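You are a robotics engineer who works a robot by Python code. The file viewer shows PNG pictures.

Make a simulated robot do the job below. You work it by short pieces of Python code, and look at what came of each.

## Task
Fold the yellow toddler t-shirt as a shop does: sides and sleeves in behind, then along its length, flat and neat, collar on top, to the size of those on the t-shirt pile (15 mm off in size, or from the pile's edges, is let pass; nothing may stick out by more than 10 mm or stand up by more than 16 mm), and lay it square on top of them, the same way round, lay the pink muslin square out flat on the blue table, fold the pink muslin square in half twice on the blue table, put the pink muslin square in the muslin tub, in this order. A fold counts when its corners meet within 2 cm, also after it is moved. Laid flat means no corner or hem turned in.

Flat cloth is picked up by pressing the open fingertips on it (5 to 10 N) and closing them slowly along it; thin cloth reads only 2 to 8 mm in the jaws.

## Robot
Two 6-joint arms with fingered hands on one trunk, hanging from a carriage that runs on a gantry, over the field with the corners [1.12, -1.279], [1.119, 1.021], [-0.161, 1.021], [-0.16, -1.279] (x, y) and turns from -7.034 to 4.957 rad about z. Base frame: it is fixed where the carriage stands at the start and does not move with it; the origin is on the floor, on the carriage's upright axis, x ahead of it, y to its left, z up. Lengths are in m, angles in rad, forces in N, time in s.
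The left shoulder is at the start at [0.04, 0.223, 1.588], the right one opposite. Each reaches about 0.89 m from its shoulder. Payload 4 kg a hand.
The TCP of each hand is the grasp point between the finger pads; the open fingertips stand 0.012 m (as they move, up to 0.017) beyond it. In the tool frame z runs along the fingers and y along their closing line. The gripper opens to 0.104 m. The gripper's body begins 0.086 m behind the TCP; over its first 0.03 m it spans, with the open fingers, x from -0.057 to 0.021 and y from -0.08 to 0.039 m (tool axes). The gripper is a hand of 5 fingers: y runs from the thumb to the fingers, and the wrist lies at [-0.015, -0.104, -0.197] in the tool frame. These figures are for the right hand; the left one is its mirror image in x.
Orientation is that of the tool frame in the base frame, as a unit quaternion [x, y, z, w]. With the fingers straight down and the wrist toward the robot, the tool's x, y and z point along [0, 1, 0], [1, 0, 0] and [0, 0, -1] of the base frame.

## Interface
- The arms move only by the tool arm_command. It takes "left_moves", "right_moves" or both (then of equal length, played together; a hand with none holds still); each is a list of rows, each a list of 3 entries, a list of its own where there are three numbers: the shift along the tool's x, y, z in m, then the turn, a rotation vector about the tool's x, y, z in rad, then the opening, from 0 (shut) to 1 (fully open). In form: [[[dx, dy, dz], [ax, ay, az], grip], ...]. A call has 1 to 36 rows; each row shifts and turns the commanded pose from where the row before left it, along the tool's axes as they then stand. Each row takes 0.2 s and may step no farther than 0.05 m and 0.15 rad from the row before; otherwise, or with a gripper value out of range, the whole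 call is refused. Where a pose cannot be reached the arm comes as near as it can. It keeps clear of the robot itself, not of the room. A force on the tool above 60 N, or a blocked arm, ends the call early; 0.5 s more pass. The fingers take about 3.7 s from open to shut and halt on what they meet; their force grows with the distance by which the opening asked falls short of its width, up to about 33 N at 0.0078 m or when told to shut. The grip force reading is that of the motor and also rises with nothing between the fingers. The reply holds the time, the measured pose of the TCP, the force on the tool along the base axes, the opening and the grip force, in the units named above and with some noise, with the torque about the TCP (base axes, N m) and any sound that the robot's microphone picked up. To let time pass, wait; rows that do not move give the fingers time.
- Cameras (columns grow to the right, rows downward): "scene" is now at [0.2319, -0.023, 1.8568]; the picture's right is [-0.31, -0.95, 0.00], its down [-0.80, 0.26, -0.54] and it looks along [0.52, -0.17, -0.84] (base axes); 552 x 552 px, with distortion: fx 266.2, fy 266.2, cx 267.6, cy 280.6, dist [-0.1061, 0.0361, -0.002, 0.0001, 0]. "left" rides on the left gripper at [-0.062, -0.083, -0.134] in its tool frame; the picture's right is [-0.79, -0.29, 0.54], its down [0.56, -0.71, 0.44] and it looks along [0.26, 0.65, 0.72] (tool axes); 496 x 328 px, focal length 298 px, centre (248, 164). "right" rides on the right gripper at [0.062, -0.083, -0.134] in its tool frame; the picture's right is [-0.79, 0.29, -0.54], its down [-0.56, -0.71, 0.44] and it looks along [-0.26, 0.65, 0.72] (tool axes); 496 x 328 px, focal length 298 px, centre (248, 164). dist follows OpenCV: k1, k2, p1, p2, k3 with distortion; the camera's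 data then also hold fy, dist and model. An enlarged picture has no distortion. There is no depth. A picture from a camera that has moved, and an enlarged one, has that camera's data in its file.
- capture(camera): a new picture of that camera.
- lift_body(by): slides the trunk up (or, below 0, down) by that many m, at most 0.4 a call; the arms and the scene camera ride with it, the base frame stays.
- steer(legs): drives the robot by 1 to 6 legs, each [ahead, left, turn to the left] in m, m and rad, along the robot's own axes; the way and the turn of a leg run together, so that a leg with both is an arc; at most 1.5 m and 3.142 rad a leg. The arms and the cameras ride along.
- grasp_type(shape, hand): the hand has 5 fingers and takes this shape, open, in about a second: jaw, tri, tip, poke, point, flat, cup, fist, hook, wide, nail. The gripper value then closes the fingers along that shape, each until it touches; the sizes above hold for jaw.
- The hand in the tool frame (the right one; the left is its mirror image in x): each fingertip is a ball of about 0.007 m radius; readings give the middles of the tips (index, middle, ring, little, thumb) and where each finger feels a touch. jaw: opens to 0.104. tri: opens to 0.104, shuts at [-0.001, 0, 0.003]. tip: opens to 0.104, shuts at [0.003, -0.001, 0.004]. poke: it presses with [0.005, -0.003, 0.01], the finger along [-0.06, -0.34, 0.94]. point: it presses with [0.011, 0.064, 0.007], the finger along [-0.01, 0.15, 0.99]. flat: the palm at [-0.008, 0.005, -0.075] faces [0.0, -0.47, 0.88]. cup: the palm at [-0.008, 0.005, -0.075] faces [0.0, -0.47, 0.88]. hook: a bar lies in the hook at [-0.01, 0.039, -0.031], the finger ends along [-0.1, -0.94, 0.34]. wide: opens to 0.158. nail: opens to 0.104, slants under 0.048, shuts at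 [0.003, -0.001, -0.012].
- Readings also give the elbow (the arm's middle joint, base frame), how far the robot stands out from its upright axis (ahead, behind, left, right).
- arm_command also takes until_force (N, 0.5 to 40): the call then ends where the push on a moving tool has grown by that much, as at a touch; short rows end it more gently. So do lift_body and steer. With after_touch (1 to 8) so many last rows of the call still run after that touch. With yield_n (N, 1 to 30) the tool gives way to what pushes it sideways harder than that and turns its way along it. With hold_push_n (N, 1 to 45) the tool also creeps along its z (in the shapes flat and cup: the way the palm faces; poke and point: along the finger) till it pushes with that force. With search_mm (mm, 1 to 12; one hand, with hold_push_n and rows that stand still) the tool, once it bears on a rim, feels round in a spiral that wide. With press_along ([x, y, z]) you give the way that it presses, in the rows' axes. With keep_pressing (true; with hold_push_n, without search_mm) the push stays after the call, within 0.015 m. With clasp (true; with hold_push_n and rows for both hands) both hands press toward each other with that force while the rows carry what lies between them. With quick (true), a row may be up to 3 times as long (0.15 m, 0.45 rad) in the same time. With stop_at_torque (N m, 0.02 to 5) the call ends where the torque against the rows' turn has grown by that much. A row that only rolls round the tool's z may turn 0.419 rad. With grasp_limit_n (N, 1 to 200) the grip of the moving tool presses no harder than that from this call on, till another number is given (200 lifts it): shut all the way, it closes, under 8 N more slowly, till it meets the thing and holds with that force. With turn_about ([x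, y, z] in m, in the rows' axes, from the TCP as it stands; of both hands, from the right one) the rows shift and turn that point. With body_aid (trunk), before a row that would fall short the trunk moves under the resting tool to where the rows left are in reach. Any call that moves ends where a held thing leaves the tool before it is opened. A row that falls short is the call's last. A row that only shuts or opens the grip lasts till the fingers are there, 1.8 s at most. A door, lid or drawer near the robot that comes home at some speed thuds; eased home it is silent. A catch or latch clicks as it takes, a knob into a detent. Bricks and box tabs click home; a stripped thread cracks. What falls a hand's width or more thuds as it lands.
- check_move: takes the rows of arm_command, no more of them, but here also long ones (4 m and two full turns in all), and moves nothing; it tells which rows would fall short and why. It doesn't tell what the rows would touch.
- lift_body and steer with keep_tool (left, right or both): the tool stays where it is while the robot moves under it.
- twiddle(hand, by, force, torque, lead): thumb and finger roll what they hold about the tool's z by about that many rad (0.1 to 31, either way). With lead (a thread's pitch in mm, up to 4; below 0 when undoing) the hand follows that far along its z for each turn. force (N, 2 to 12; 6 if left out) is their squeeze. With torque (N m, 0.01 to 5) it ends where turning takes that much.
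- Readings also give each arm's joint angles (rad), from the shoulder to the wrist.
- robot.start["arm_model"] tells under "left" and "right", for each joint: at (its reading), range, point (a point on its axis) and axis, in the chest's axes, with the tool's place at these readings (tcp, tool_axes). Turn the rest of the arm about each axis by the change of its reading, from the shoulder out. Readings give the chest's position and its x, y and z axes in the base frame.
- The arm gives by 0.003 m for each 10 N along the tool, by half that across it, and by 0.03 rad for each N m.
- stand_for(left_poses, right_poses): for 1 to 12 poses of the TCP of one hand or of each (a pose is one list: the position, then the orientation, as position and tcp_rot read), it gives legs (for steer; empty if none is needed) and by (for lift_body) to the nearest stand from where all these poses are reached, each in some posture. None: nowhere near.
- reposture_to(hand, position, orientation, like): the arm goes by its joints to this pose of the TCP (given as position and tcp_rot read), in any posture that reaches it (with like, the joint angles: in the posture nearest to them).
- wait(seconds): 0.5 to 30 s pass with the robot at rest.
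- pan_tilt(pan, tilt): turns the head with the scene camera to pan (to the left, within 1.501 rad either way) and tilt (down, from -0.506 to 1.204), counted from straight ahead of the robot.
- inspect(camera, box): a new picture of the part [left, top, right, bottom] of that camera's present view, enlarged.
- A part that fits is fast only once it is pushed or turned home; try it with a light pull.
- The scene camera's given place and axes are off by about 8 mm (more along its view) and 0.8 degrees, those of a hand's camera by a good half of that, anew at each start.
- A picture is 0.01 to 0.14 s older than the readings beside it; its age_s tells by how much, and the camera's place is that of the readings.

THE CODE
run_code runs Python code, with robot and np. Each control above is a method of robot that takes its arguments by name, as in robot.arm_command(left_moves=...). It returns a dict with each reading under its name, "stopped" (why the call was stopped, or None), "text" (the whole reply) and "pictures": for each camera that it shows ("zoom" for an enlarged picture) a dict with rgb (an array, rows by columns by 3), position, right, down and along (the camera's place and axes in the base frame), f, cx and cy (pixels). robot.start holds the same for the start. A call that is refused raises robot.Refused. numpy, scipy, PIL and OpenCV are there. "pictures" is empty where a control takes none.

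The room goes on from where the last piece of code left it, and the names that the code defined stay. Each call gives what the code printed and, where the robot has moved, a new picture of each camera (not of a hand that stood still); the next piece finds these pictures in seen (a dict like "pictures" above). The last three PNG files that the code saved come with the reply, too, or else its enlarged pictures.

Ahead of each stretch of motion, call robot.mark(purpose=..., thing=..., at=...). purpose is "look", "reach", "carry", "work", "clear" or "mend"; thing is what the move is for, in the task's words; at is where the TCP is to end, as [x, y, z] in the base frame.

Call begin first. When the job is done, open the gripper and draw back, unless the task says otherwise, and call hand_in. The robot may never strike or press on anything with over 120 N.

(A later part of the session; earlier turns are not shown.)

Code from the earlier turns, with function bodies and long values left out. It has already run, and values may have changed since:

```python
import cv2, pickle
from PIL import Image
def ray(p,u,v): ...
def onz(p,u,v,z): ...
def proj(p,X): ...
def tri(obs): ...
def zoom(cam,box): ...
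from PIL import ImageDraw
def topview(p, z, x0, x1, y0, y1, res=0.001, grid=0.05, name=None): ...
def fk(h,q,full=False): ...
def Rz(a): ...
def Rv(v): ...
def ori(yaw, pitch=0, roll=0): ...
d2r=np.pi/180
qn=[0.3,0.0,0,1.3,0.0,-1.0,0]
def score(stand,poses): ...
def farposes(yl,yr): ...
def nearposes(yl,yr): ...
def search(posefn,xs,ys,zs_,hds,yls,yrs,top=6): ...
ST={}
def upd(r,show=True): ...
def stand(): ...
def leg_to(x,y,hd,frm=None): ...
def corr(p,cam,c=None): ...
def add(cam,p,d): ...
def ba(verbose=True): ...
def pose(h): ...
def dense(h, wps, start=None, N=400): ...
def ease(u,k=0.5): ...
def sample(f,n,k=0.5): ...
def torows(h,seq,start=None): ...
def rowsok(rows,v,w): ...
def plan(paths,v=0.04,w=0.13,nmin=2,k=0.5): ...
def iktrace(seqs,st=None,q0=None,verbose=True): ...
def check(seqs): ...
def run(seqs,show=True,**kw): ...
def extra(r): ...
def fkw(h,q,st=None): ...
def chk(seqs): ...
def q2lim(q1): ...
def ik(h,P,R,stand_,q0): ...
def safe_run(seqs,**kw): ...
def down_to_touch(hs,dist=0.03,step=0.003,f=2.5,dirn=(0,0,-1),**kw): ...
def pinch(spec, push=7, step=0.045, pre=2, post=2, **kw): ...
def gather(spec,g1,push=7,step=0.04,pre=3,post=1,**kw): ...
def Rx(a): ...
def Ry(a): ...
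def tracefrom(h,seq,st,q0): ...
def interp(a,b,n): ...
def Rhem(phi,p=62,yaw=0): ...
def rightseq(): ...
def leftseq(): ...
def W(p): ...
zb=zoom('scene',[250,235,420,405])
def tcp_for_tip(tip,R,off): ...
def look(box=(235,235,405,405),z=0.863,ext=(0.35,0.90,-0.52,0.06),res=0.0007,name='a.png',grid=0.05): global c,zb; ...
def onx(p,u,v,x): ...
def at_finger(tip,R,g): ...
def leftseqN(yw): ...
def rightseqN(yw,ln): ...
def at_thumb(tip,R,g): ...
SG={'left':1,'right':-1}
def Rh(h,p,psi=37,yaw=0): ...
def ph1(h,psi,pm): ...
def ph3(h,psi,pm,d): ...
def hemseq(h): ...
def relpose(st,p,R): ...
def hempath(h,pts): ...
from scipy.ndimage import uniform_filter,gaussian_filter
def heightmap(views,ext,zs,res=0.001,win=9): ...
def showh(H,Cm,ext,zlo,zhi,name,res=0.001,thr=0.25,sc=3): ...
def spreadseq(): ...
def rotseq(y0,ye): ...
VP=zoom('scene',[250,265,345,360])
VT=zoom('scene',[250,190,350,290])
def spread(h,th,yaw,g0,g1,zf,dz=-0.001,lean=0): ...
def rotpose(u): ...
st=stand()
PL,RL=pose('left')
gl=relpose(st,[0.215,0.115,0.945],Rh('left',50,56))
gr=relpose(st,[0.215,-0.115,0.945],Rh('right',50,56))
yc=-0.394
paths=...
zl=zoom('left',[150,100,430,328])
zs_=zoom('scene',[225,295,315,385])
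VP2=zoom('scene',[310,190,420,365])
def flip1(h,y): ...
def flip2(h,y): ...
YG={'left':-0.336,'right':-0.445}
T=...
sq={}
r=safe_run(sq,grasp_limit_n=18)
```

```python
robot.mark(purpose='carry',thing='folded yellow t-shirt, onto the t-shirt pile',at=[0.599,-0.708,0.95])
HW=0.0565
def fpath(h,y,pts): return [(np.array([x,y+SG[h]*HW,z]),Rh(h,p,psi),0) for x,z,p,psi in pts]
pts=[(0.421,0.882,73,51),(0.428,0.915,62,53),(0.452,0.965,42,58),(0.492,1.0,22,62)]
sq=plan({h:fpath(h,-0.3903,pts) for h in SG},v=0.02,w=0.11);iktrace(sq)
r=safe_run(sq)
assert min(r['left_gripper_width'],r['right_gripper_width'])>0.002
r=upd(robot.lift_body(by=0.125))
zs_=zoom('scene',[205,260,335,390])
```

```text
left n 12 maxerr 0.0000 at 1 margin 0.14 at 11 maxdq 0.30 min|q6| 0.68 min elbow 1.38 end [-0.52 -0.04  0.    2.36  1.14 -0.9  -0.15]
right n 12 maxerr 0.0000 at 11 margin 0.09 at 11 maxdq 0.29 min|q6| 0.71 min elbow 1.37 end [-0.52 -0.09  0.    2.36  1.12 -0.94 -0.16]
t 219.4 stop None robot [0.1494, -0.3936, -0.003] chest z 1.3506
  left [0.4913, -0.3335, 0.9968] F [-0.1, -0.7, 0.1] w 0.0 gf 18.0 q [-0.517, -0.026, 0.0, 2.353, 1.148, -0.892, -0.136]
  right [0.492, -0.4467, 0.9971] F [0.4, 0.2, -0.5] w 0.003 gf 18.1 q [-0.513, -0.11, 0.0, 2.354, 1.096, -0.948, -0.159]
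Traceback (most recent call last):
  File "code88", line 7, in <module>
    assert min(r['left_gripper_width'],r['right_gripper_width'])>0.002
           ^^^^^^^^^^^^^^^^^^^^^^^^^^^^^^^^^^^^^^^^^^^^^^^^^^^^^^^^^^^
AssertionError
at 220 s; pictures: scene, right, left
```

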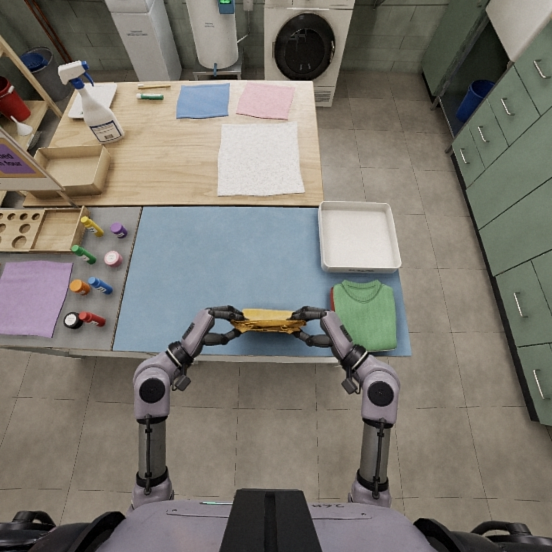

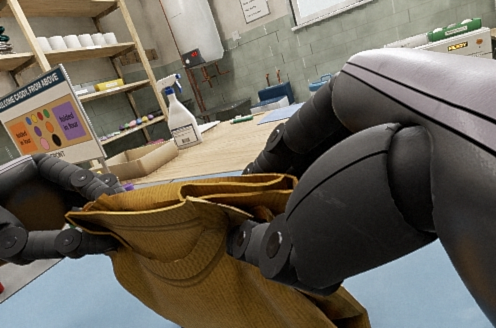

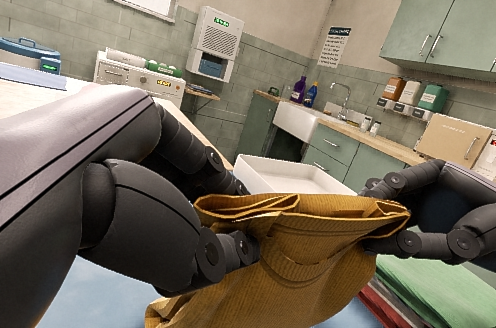

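```python
print(ST['left_fingertips'],ST['right_fingertips'])
Image.fromarray(np.hstack([zoom('left',[170,140,430,328])['rgb'],zoom('right',[50,140,310,328])['rgb']])).save('a.png')
Image.fromarray(zoom('scene',[215,275,325,365])['rgb']).save('b.png')
```

```text
[[-0.0063, 0.0063, 0.0055], [0.0099, 0.0078, 0.0049], [0.0258, 0.0045, -0.0006], [0.0443, 0.0031, -0.0131], [0.0012, -0.0104, 0.0028]] [[0.0054, 0.0085, 0.0041], [-0.0099, 0.0082, 0.0045], [-0.0253, 0.0036, -0.0012], [-0.0432, 0.0027, -0.0132], [-0.0005, -0.01, 0.0015]]
at 220 s; pictures: a.png, b.png
```

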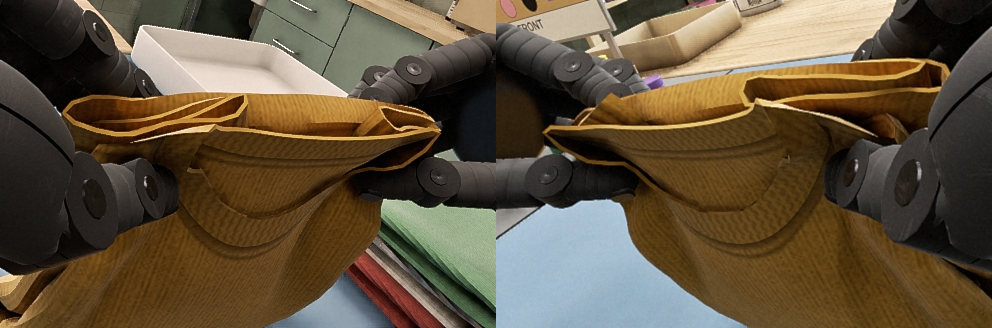

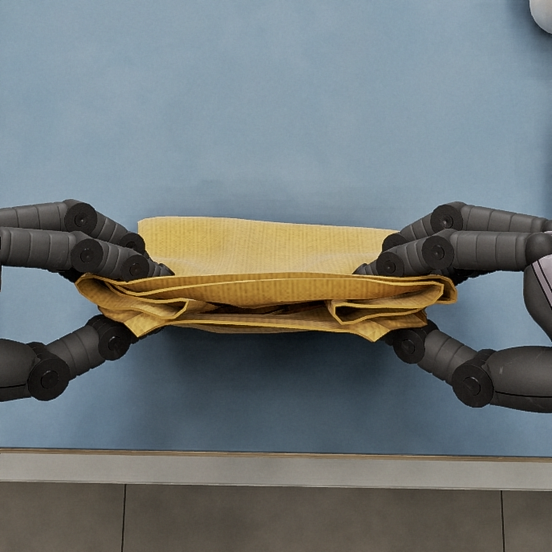

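```python
r=upd(robot.lift_body(by=0.125))
r=upd(robot.steer(legs=[leg_to(0.15,-0.653,0)]))
Image.fromarray(np.hstack([zoom('left',[130,120,430,328])['rgb'],zoom('right',[66,120,366,328])['rgb']])).save('a.png')
Image.fromarray(zoom('scene',[215,255,335,375])['rgb']).save('b.png')
```

```text
t 221.9 stop None robot [0.1494, -0.3936, -0.003] chest z 1.4754
  left [0.4916, -0.3331, 1.1208] F [-0.5, -1.1, 0.2] w 0.0 gf 17.4 q [-0.517, -0.021, 0.0, 2.349, 1.154, -0.888, -0.14]
  right [0.492, -0.4468, 1.1213] F [0.6, 0.3, -0.3] w 0.003 gf 18.3 q [-0.513, -0.108, 0.0, 2.353, 1.1, -0.946, -0.164]
t 224.3 stop None robot [0.1505, -0.6502, 0.006] chest z 1.4754
  left [0.4926, -0.5907, 1.1212] F [0.0, -1.0, 0.2] w 0.0 gf 17.8 q [-0.517, -0.021, 0.0, 2.351, 1.152, -0.888, -0.138]
  right [0.4935, -0.7043, 1.1218] F [0.4, 0.2, -0.3] w 0.003 gf 17.6 q [-0.513, -0.11, 0.0, 2.354, 1.098, -0.946, -0.162]
at 225 s; pictures: scene, right, left, a.png, b.png
```

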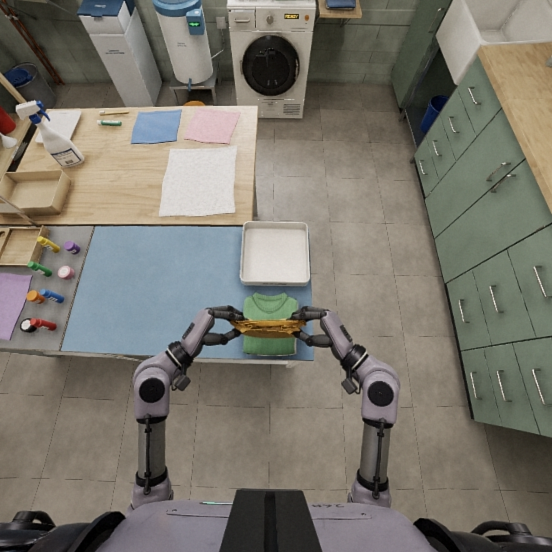

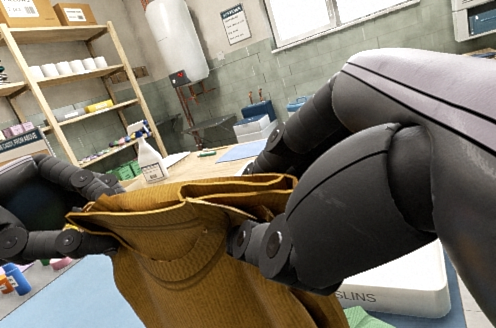

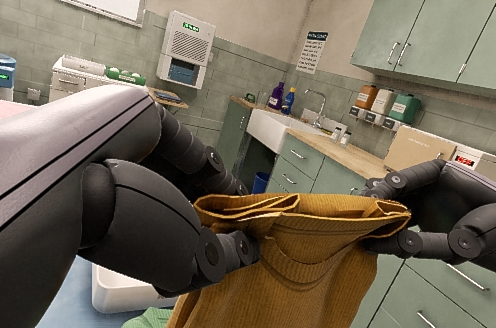

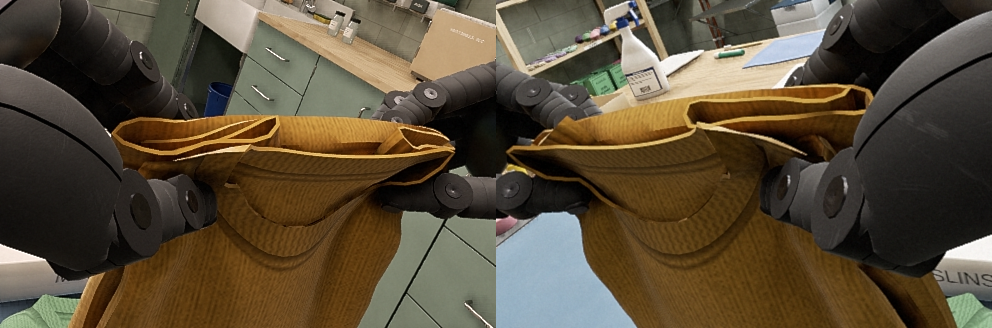

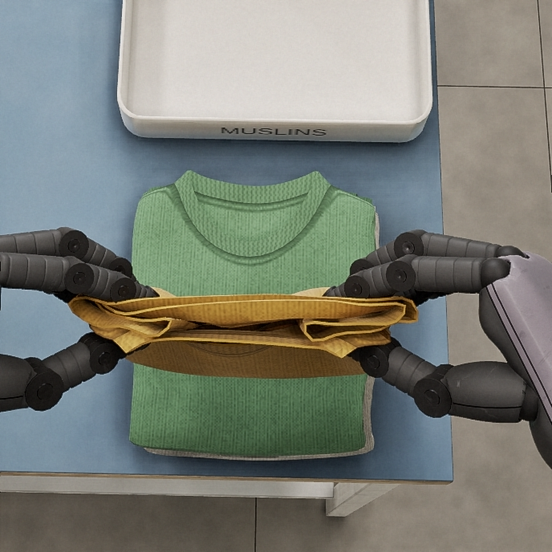

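```python
YP=-0.652
pts=[(0.470,1.102,12,64),(0.450,1.081,0,66),(0.455,1.069,-9,66),(0.49,1.062,-22,66),(0.535,1.04,-38,64),(0.571,1.006,-55,59)]
sq=plan({h:fpath(h,YP,pts) for h in SG},v=0.02,w=0.09,k=0.3);iktrace(sq)
r=safe_run(sq)
look(box=(210,260,330,380),z=0.922,ext=(0.40,0.70,-0.80,-0.50),res=0.0004,grid=0.02);
```

```text
left n 18 maxerr 0.0000 at 0 margin 0.05 at 8 maxdq 0.10 min|q6| 0.89 min elbow 1.67 end [ 0.14 -0.11  0.    1.67  0.65 -1.75  0.93]
right n 18 maxerr 0.0000 at 6 margin 0.09 at 8 maxdq 0.10 min|q6| 0.93 min elbow 1.68 end [ 0.13 -0.09  0.    1.68  0.68 -1.74  0.94]
t 229.2 stop None robot [0.1495, -0.6568, -0.001] chest z 1.4754
  left [0.5707, -0.5958, 1.0061] F [-0.4, -0.9, 0.8] w 0.0 gf 18.0 q [0.14, -0.096, 0.0, 1.674, 0.668, -1.745, 0.937]
  right [0.5709, -0.7089, 1.0065] F [0.2, 0.1, -0.2] w 0.003 gf 18.1 q [0.136, -0.108, 0.0, 1.677, 0.654, -1.744, 0.935]
at 229 s; pictures: scene, right, left, a.png
```

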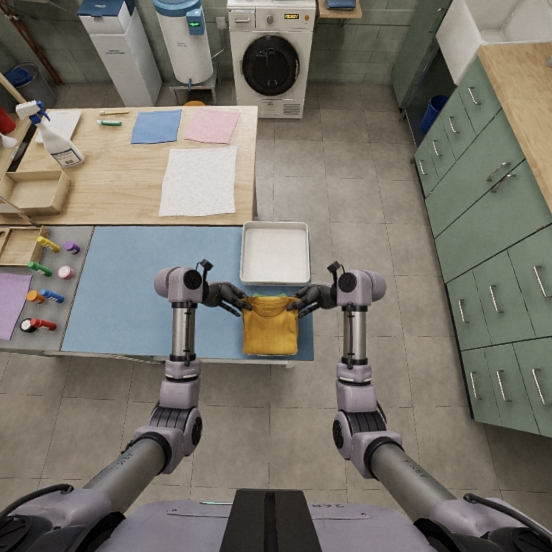

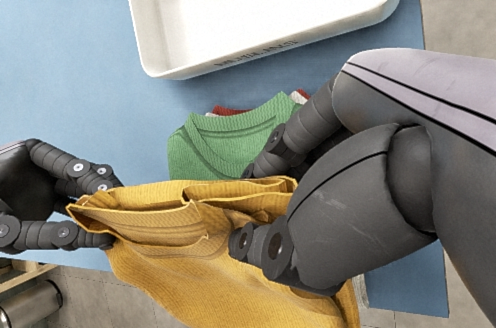

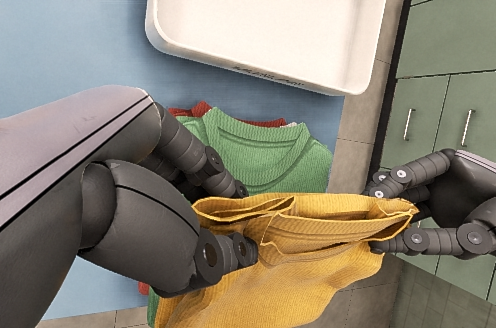

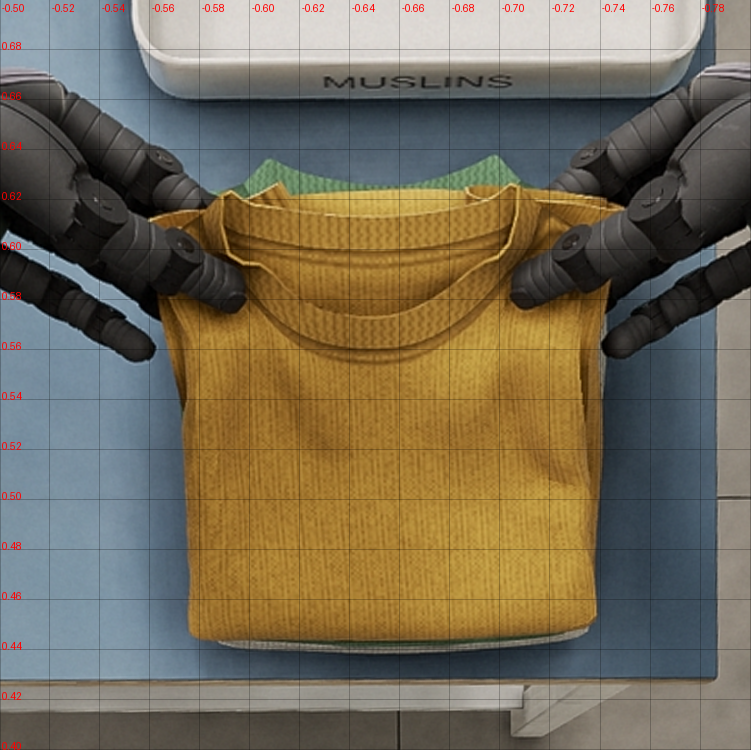

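```python
pts=[(0.587,0.977,-66,55),(0.594,0.953,-75,52)]
sq=plan({h:fpath(h,-0.6515,pts) for h in SG},v=0.011,w=0.07);iktrace(sq)
r=safe_run(sq)
look(box=(210,260,330,380),z=0.93,ext=(0.40,0.70,-0.80,-0.50),res=0.0004,grid=0.02);
```

```text
left n 7 maxerr 0.0000 at 2 margin 0.11 at 0 maxdq 0.12 min|q6| 1.75 min elbow 1.01 end [ 0.46 -0.08  0.    1.01  0.65 -1.8   0.9 ]
right n 7 maxerr 0.0000 at 2 margin 0.08 at 0 maxdq 0.12 min|q6| 1.74 min elbow 1.00 end [ 0.47 -0.1   0.    1.    0.63 -1.79  0.91]
t 231.3 stop None robot [0.1496, -0.6567, -0.001] chest z 1.4754
  left [0.5951, -0.5955, 0.953] F [-0.4, -1.0, 0.7] w 0.0 gf 18.2 q [0.473, -0.087, 0.0, 0.995, 0.641, -1.791, 0.897]
  right [0.5961, -0.7083, 0.9544] F [0.5, 0.5, 6.7] w 0.0012 gf 18.1 q [0.466, -0.098, 0.0, 1.014, 0.632, -1.791, 0.913]
at 231 s; pictures: scene, right, left, a.png
```

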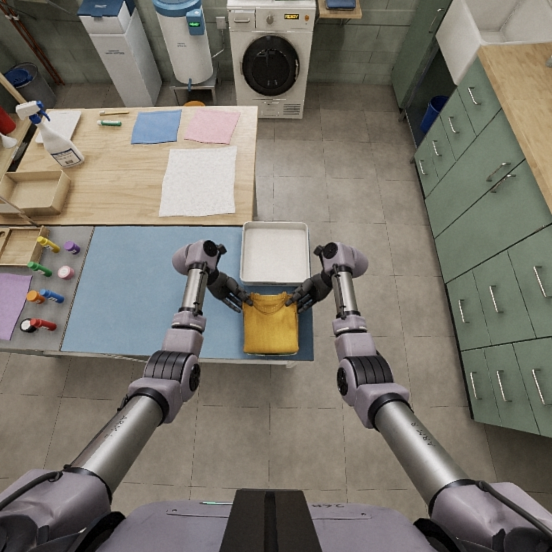

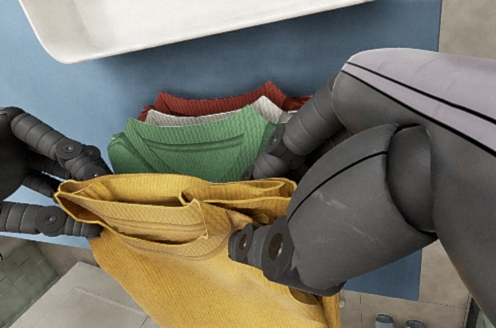

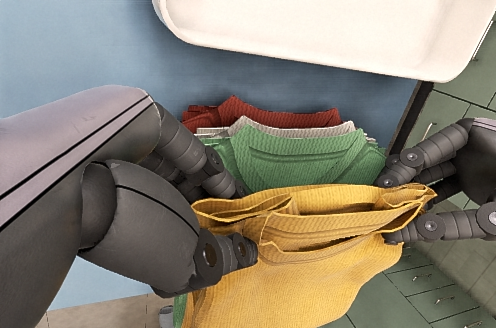

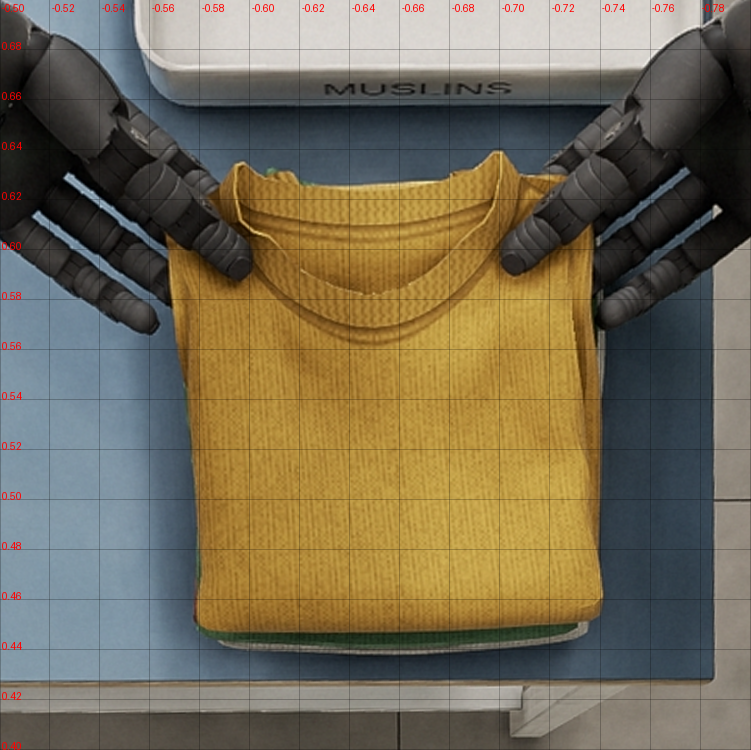

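```python
robot.mark(purpose='clear',thing='yellow t-shirt on the pile',at=[0.635,-0.775,0.985])
sq={}
for h in SG:
    P,R=pose(h);s=SG[h];tip=P+R@[0,0.008,0.004]
    D=[(0,0,0.001,.08),(0,0,0.002,.14),(0,0,0.002,.2),(0.002,0.003,0.002,.25),(0.006,0.009,0.002,.28),(0.012,0.018,0.002,.28),(0.018,0.028,0.003,.28),(0.024,0.038,0.005,.28),(0.029,0.048,0.009,.28),(0.034,0.06,0.018,.28),(0.037,0.072,0.033,.28)]
    sq[h]=[(at_finger(tip+[a,s*b,c],R,g),R,g) for a,b,c,g in D]
iktrace(sq);r=safe_run(sq)
look(box=(210,260,330,380),z=0.93,ext=(0.40,0.70,-0.80,-0.50),res=0.0004,grid=0.02);zs_=zb
zl=zoom('left',[240,170,460,328]);zr_=zoom('right',[36,170,256,328]);Image.fromarray(np.hstack([zl['rgb'],zr_['rgb']])).save('b.png')
```

```text
left n 11 maxerr 0.0000 at 10 margin 0.10 at 10 maxdq 0.05 min|q6| 1.79 min elbow 0.94 end [ 0.57  0.05  0.    0.99  0.76 -1.91  0.9 ]
right n 11 maxerr 0.0000 at 10 margin 0.10 at 10 maxdq 0.05 min|q6| 1.79 min elbow 0.95 end [ 0.57  0.03  0.    1.01  0.74 -1.91  0.92]
t 234.2 stop None robot [0.1496, -0.6567, -0.001] chest z 1.4754
  left [0.6277, -0.523, 0.9988] F [-0.5, -0.6, 0.3] w 0.0288 gf 0.1 q [0.572, 0.047, 0.0, 0.988, 0.754, -1.908, 0.901]
  right [0.6276, -0.7799, 0.9982] F [0.3, 0.2, -0.5] w 0.0276 gf 0.1 q [0.56, 0.038, 0.0, 1.005, 0.754, -1.904, 0.918]
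at 234 s; pictures: scene, right, left, a.png, b.png
```

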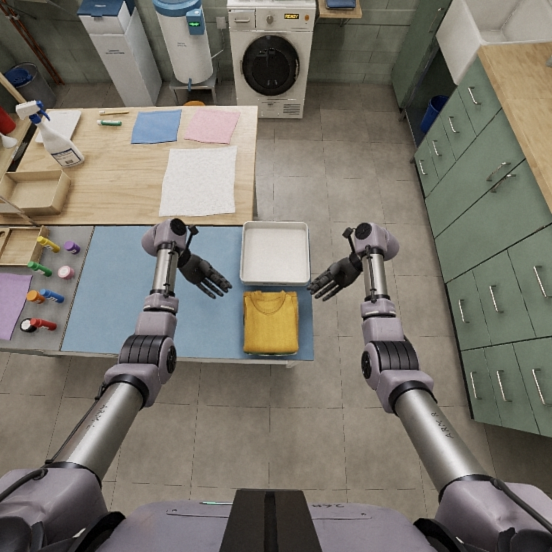

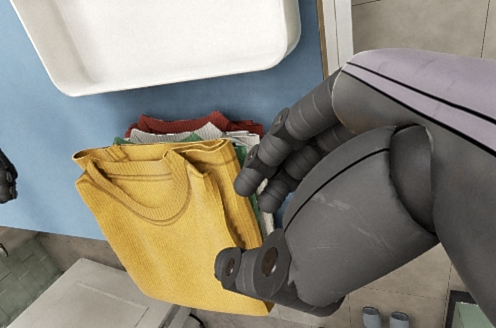

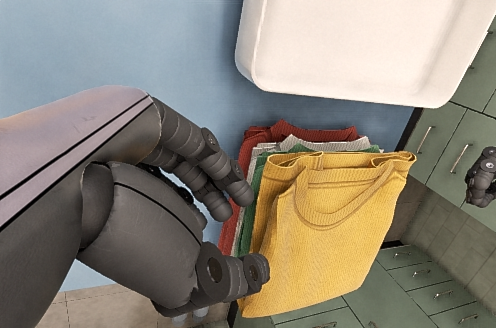

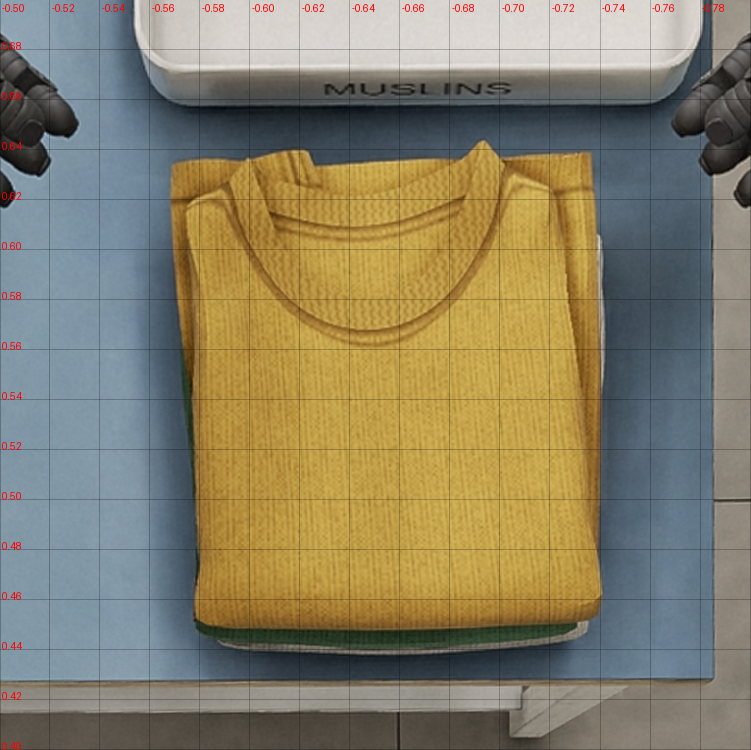

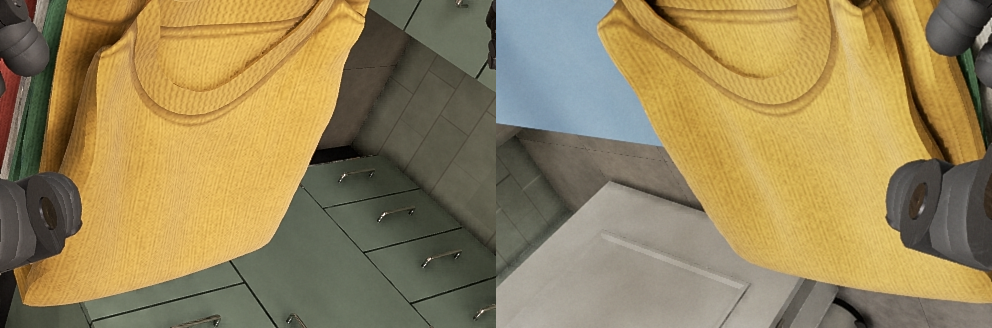

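```python
zl=zoom('left',[235,120,435,252]);zr_=zoom('right',[60,105,275,247]);zs_=zoom('scene',[232,282,310,360])
Image.fromarray(zl['rgb']).resize((992,656),Image.LANCZOS).save('a.png');Image.fromarray(zr_['rgb']).resize((992,656),Image.LANCZOS).save('b.png');Image.fromarray(zs_['rgb']).resize((1104,1104),Image.LANCZOS).save('c.png')
```

```text
at 234 s; pictures: a.png, b.png, c.png
```

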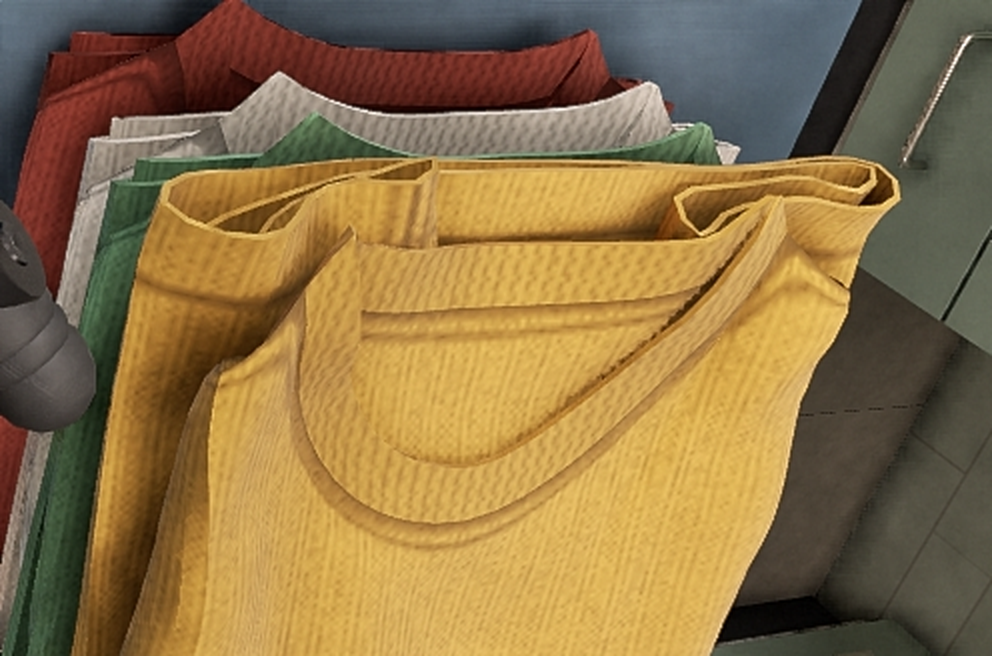

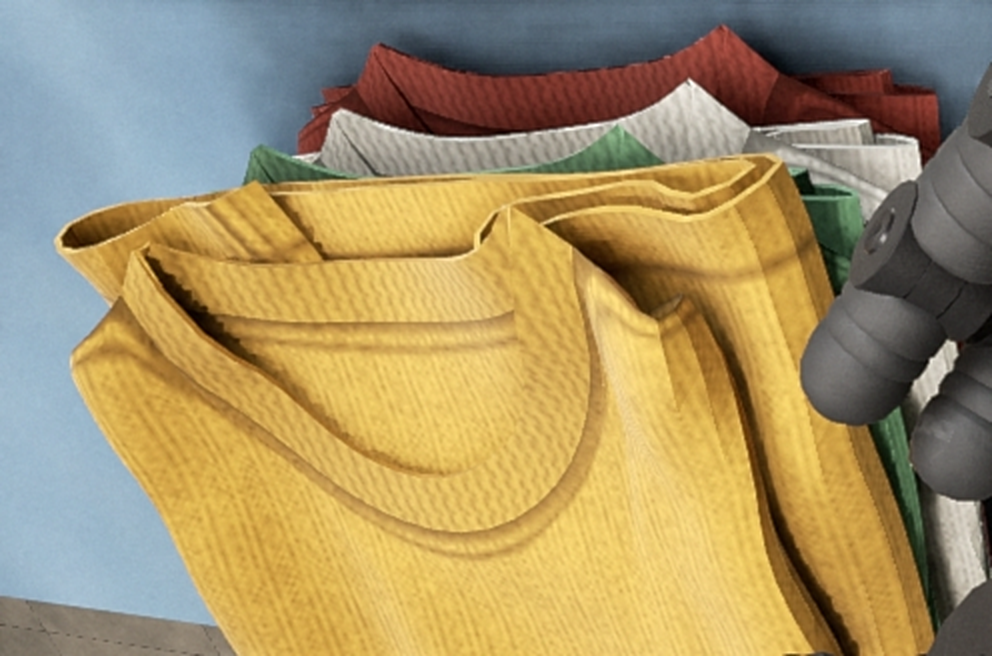

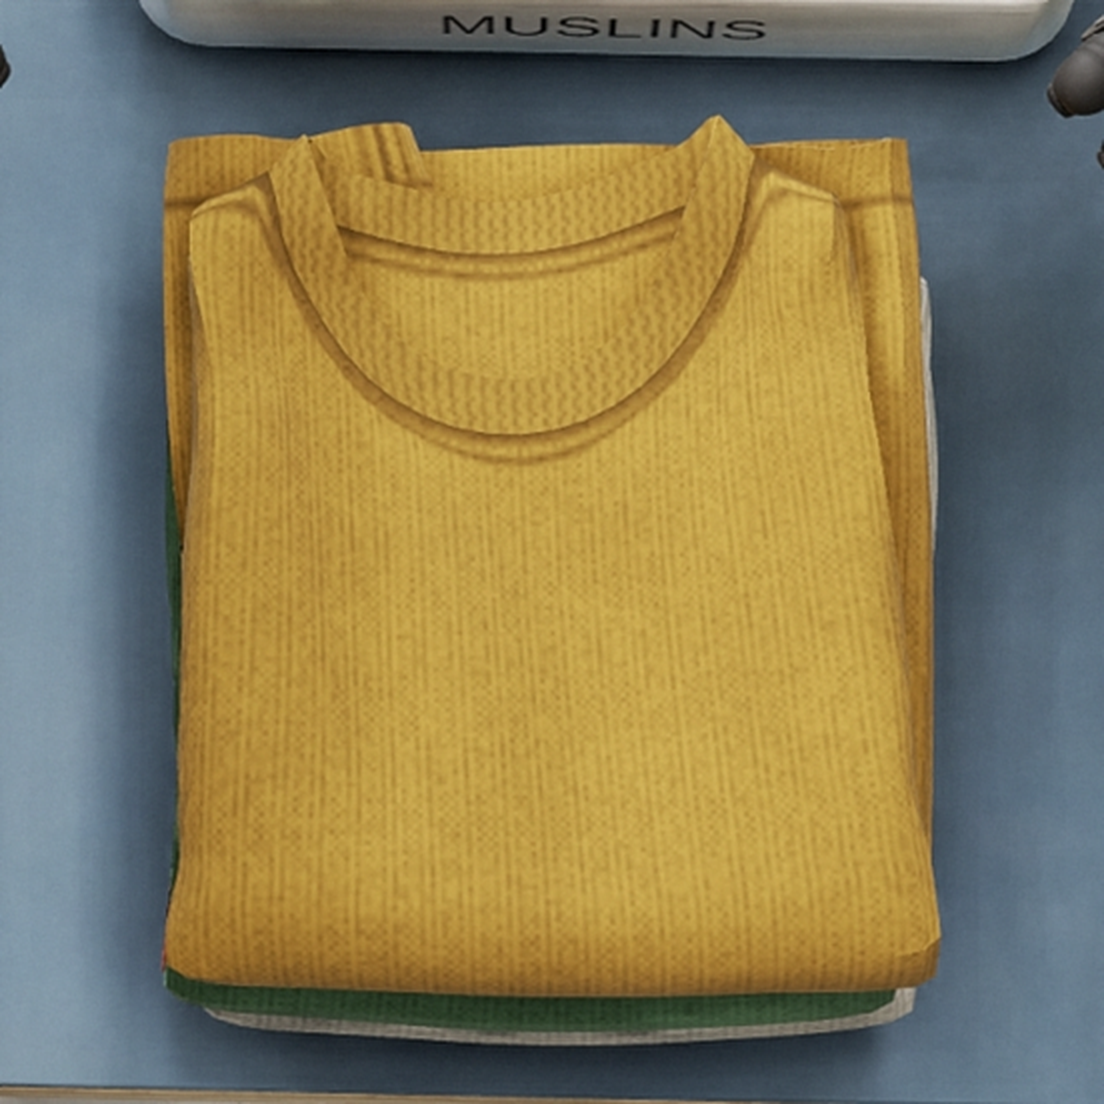

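```python
pts={'y_colL':((350,228),(148,245),(306,135)),'y_colR':((779,197),(509,206),(719,115)),'y_shL':((215,372),(72,352),(190,210)),'y_shR':((848,292),(682,298),(842,203)),
'y_hemL':((168,182),(57,240),(168,141)),'y_hemR':((898,185),(778,160),(906,139)),'y_flapL':((436,160),(254,182),(405,124)),'y_neck':((440,524),(470,532),(520,435)),
'g_colL':((316,113),(260,145),None),'g_colR':((702,122),(618,125),None),'w_colL':((280,72),(340,109),None),'w_colR':((655,82),(689,79),None),'r_colR':((592,30),(723,24),None)}
for k,(a,b,s) in pts.items():
    ob=[(corr(zl,'left'),a[0]/2,a[1]/2),(corr(zr_,'right'),b[0]/2,b[1]/2)]
    X2,e2=tri(ob);o=''
    if s: X3,e3=tri(ob+[(corr(zs_,'scene'),s[0]/2,s[1]/2)]);o=(X3,np.round(e3,4))
    print(k,X2,round(e2[0],4),o)
```

```text
y_colL [ 0.6336 -0.6007  0.9363] 0.0009 (array([ 0.6339, -0.6006,  0.9365]), array([0.001 , 0.0009, 0.0005]))
y_colR [ 0.6409 -0.6936  0.9384] 0.0008 (array([ 0.6408, -0.6935,  0.9383]), array([0.0008, 0.0009, 0.0002]))
y_shL [ 0.6135 -0.5758  0.946 ] 0.0015 (array([ 0.6133, -0.5759,  0.9458]), array([0.0014, 0.0016, 0.0003]))
y_shR [ 0.6222 -0.722   0.9402] 0.0025 (array([ 0.6214, -0.7215,  0.9395]), array([0.0024, 0.0029, 0.0013]))
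y_hemL [ 0.6356 -0.5686  0.9307] 0.0021 (array([ 0.635 , -0.5686,  0.9303]), array([0.0024, 0.0019, 0.0008]))
y_hemR [ 0.6404 -0.7392  0.9281] 0.0027 (array([ 0.6401, -0.738 ,  0.9278]), array([0.0027, 0.0029, 0.0014]))
y_flapL [ 0.641  -0.623   0.9252] 0.001 (array([ 0.6411, -0.6226,  0.9253]), array([0.0011, 0.001 , 0.0005]))
y_neck [ 0.563  -0.6483  0.9338] 0.0009 (array([ 0.5647, -0.6491,  0.9349]), array([0.0024, 0.0008, 0.0021]))
g_colL [ 0.6413 -0.6082  0.9078] 0.0011 
g_colR [ 0.6428 -0.6994  0.9105] 0.0006 
w_colL [ 0.6402 -0.6122  0.8874] 0.001 
w_colR [ 0.643  -0.7041  0.891 ] 0.0007 
r_colR [ 0.6462 -0.7021  0.8703] 0.0008
at 234 s; pictures: none, as the robot has not moved
```

```python
zl2=zoom('left',[215,135,430,328]);zr2=zoom('right',[60,125,300,328])
ext=(0.43,0.66,-0.76,-0.55)
def hm2(views,ext,zs,res=0.0007,win=25):
    x0,x1,y0,y1=ext;C=[]
    for z in zs:
        G=[];V=[]
        for p in views:
            im=topview(p,z,x0,x1,y0,y1,res=res).astype(float);g=im[...,:2].mean(2);ok=(im[...,0]-im[...,2]>45)
            V.append(uniform_filter(ok.astype(float),9)>0.95)
            g=gaussian_filter(g,0.9)-gaussian_filter(g,3.5);g=g/np.sqrt(uniform_filter(g*g,11)+0.3);G.append(g)
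        s=0;n=0
        for i in range(len(G)):
            for j in range(i):
                m=(V[i]&V[j]).astype(float);s=s+uniform_filter(m*G[i]*G[j],win);n=n+uniform_filter(m,win)
        C.append(s/np.maximum(n,0.6))
    C=np.array(C);return zs[C.argmax(0)],C.max(0)
def showh(H,Cm,ext,zlo,zhi,name,thr=0.25,sc=2,stp=22):
    v=np.clip((H-zlo)/(zhi-zlo),0,1);im=cv2.applyColorMap((v*255).astype(np.uint8),cv2.COLORMAP_TURBO)[...,::-1].copy();im[Cm<thr]=60
    I=Image.fromarray(im).resize((im.shape[1]*sc,im.shape[0]*sc),Image.NEAREST);d=ImageDraw.Draw(I)
    for i in range(10,H.shape[0]-5,stp):
        for j in range(10,H.shape[1]-5,stp):
            m=Cm[i-4:i+5,j-4:j+5]>thr
            if m.sum()>30: d.text((j*sc-6,i*sc-5),'%d'%round((np.median(H[i-4:i+5,j-4:j+5][m])-zlo)*1000),fill=(0,0,0))
    I.save(name)
H,Cm=hm2([corr(zl2,'left'),corr(zr2,'right')],ext,np.arange(0.915,0.96,0.0005))
showh(H,Cm,ext,0.911,0.956,'a.png',thr=0.3)
```

```text
at 234 s; pictures: a.png
```

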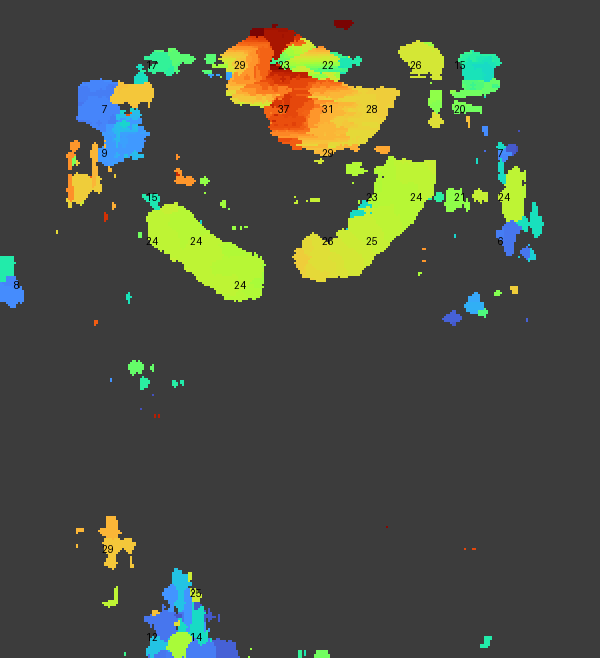

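```python
Rf=ori(90*d2r,28*d2r)
robot.mark(purpose='work',thing='yellow t-shirt on the pile, patted flat',at=[0.575,-0.668,0.875])
P,R=pose('right')
ph=np.array([0.575,-0.668,0.99])
sq=plan({'right':[(P+[-0.02,0,0.035],Rh('right',-45,58),0.5),(np.array([0.585,-0.72,1.025]),ori(92*d2r,15*d2r),0.8),(ph,Rf,1.0)]},v=0.03,w=0.145,k=0.3)
iktrace(sq);print(ik('right',[0.575,-0.668,0.87],Rf,stand(),qn),ik('right',[0.485,-0.668,0.87],Rf,stand(),qn))
safe_run(sq)
r=upd(robot.grasp_type(shape='flat',hand='right'));extra(r)
P,R=pose('right');print([(P+R@t).round(4) for t in ST['right_fingertips']],P+R@[-0.008,0.005,-0.075])
```

```text
right n 24 maxerr 0.0000 at 20 margin 0.05 at 23 maxdq 0.18 min|q6| 1.65 min elbow 1.00 end [ 0.15 -0.15  0.    1.61  0.99 -1.65 -1.4 ]
(array([ 0.2709, -0.1022,  0.    ,  1.0565,  1.0538, -1.4247, -1.7698]), np.float64(9.790755846968683e-09), np.float64(0.10476586287603099)) (array([-0.0279, -0.128 ,  0.    ,  1.4264,  1.0127, -1.4828, -1.7191]), np.float64(1.701864131800432e-08), np.float64(0.06787653181235737))
t 239.5 stop None robot [0.1496, -0.6567, -0.001] chest z 1.4754
  left [0.6279, -0.5229, 0.9988] F [-0.3, -0.5, 0.5] w 0.0288 gf 0.1 q [0.572, 0.047, 0.0, 0.986, 0.754, -1.906, 0.901]
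  right [0.5755, -0.6681, 0.9896] F [0.0, 0.0, 0.1] w 0.0964 gf 0.1 q [0.148, -0.136, 0.0, 1.607, 1.007, -1.648, -1.403]
t 240.5 stop None robot [0.1496, -0.6568, -0.001] chest z 1.4754
  left [0.6279, -0.5231, 0.9988] F [-0.5, -0.7, 0.6] w 0.0288 gf 0.0 q [0.572, 0.047, 0.0, 0.986, 0.754, -1.906, 0.901]
  right [0.5756, -0.6688, 0.9901] F [0.1, 0.1, 0.1] w 0.0 gf 0.0 q [0.148, -0.136, 0.0, 1.609, 1.007, -1.648, -1.401]
   | left_fingertips: [[-0.0072, 0.0219, 0.0037], [0.0099, 0.0212, 0.0041], [0.0276, 0.0215, -0.0003], [0.048, 0.0236, -0.0116], [0.0004, -0.023, 0.003]]
   | right_fingertips: [[0.0151, 0.0917, -0.0202], [-0.0103, 0.1006, -0.0141], [-0.0341, 0.0941, -0.0189], [-0.0574, 0.0715, -0.0329], [0.0482, 0.0511, -0.0449]]
[array([ 0.5606, -0.5975,  1.0513]), array([ 0.586 , -0.5869,  1.0501]), array([ 0.6098, -0.5949,  1.0513]), array([ 0.633 , -0.6215,  1.053 ]), array([ 0.5274, -0.6449,  1.0538])] [ 0.5834 -0.6999  1.0586]
at 241 s; pictures: scene, right
```

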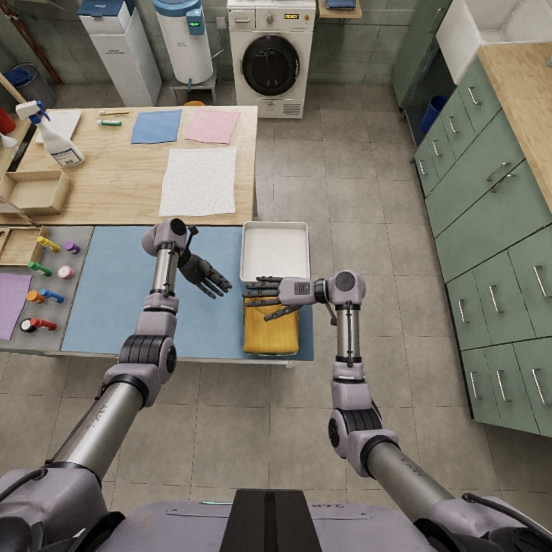

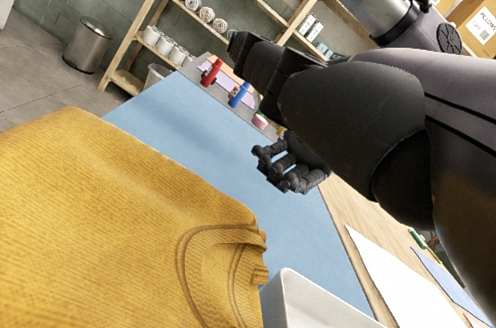

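```python
Rf=ori(90*d2r,31*d2r)
def flat_low(P,R): return min((P+R@t)[2] for t in ST['right_fingertips'])-0.007
p1=np.array([0.575,-0.654,0.894]);print(flat_low(p1,Rf),p1+Rf@[-0.008,0.005,-0.075])
sq=plan({'right':[(p1,Rf,1.0)]},v=0.025);iktrace(sq);safe_run(sq)
r=down_to_touch(['right'],0.03,step=0.002,f=1.5);extra(r)
P,R=pose('right');print(flat_low(P,R))
z0=zoom('left',[215,100,440,328])
```

```text
0.9508988892758512 [ 0.583  -0.6883  0.9609]
right n 5 maxerr 0.0000 at 1 margin 0.06 at 0 maxdq 0.11 min|q6| 1.46 min elbow 1.15 end [ 0.24 -0.12  0.    1.15  1.08 -1.46 -1.72]
t 242.0 stop None robot [0.1496, -0.6567, -0.001] chest z 1.4754
  left [0.6278, -0.5231, 0.9987] F [-0.2, -1.0, 0.3] w 0.0288 gf 0.1 q [0.572, 0.047, 0.0, 0.986, 0.754, -1.906, 0.901]
  right [0.5748, -0.6536, 0.8943] F [0.1, 0.1, 0.0] w 0.0 gf 0.0 q [0.243, -0.113, 0.0, 1.152, 1.086, -1.463, -1.71]
t 244.9 stop stopped in row 12 (right hand): the force on the tool changed by as much as was asked; the commanded pose now lies on the row's line, as far along as the tool got robot [0.1496, -0.6567, -0.001] chest z 1.4754
  left [0.628, -0.5231, 0.9988] F [-0.3, -0.8, 0.3] w 0.0288 gf 0.0 q [0.572, 0.047, 0.0, 0.986, 0.754, -1.906, 0.901]
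  right [0.5745, -0.654, 0.875] F [-0.1, -0.2, 1.1] w 0.0 gf 0.1 q [0.278, -0.106, 0.0, 1.035, 1.1, -1.424, -1.782]
   | left_fingertips: [[-0.0072, 0.0219, 0.0037], [0.0099, 0.0212, 0.0041], [0.0276, 0.0215, -0.0003], [0.048, 0.0236, -0.0116], [0.0004, -0.023, 0.003]]
   | right_fingertips: [[0.0155, 0.0931, -0.0205], [-0.0103, 0.1065, -0.019], [-0.0356, 0.0962, -0.0242], [-0.0587, 0.0756, -0.0371], [0.0413, 0.0566, -0.0473]]
   | right joints allow a turn about the tool's z of: [0.698, -0.873]
   | stopped in row 12 (right hand): the force on the tool changed by as much as was asked; the commanded pose now lies on the row's line, as far along as the tool got
0.9332977649495263
at 245 s; pictures: scene, right, 336_zoom.png
```

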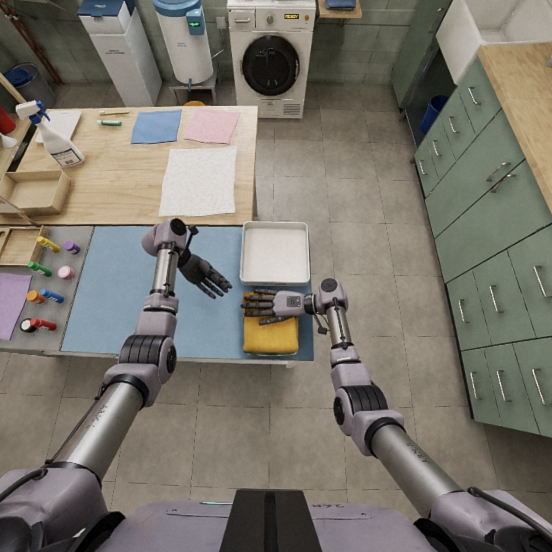

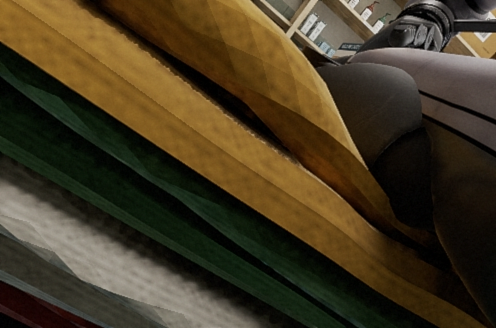

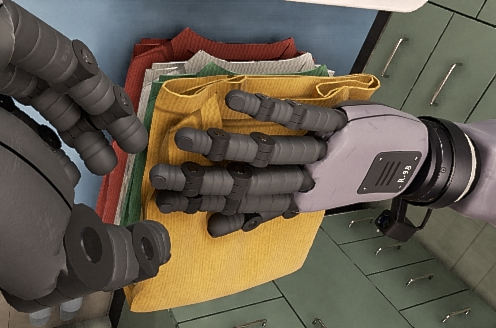

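```python
P,R=pose('right');cen=np.array([0.45,-0.659,0])
seq=[(P+[0,0,-0.0015],R,1.0)]
for u in np.linspace(0,1,7)[1:]:
    Z=Rz(-3*d2r*u);seq.append((Z@(P-cen)+cen+[0.007*u,0,-0.002],Z@R,1.0))
r=safe_run({'right':seq})
z1=zoom('left',[215,100,440,328])
look(box=(210,260,330,380),z=0.93,ext=(0.40,0.70,-0.80,-0.50),res=0.0004,grid=0.02)
Image.fromarray(np.vstack([z0['rgb'],z1['rgb']])).save('b.png')
```

```text
t 246.8 stop None robot [0.1496, -0.6567, -0.001] chest z 1.4754
  left [0.6278, -0.5229, 0.9987] F [-0.3, -1.1, 0.2] w 0.0288 gf 0.1 q [0.572, 0.047, 0.0, 0.986, 0.754, -1.906, 0.901]
  right [0.5814, -0.6597, 0.8729] F [-0.9, 0.8, 2.3] w 0.0 gf 0.1 q [0.271, -0.093, 0.0, 1.044, 1.121, -1.386, -1.773]
at 248 s; pictures: scene, right, a.png, b.png
```

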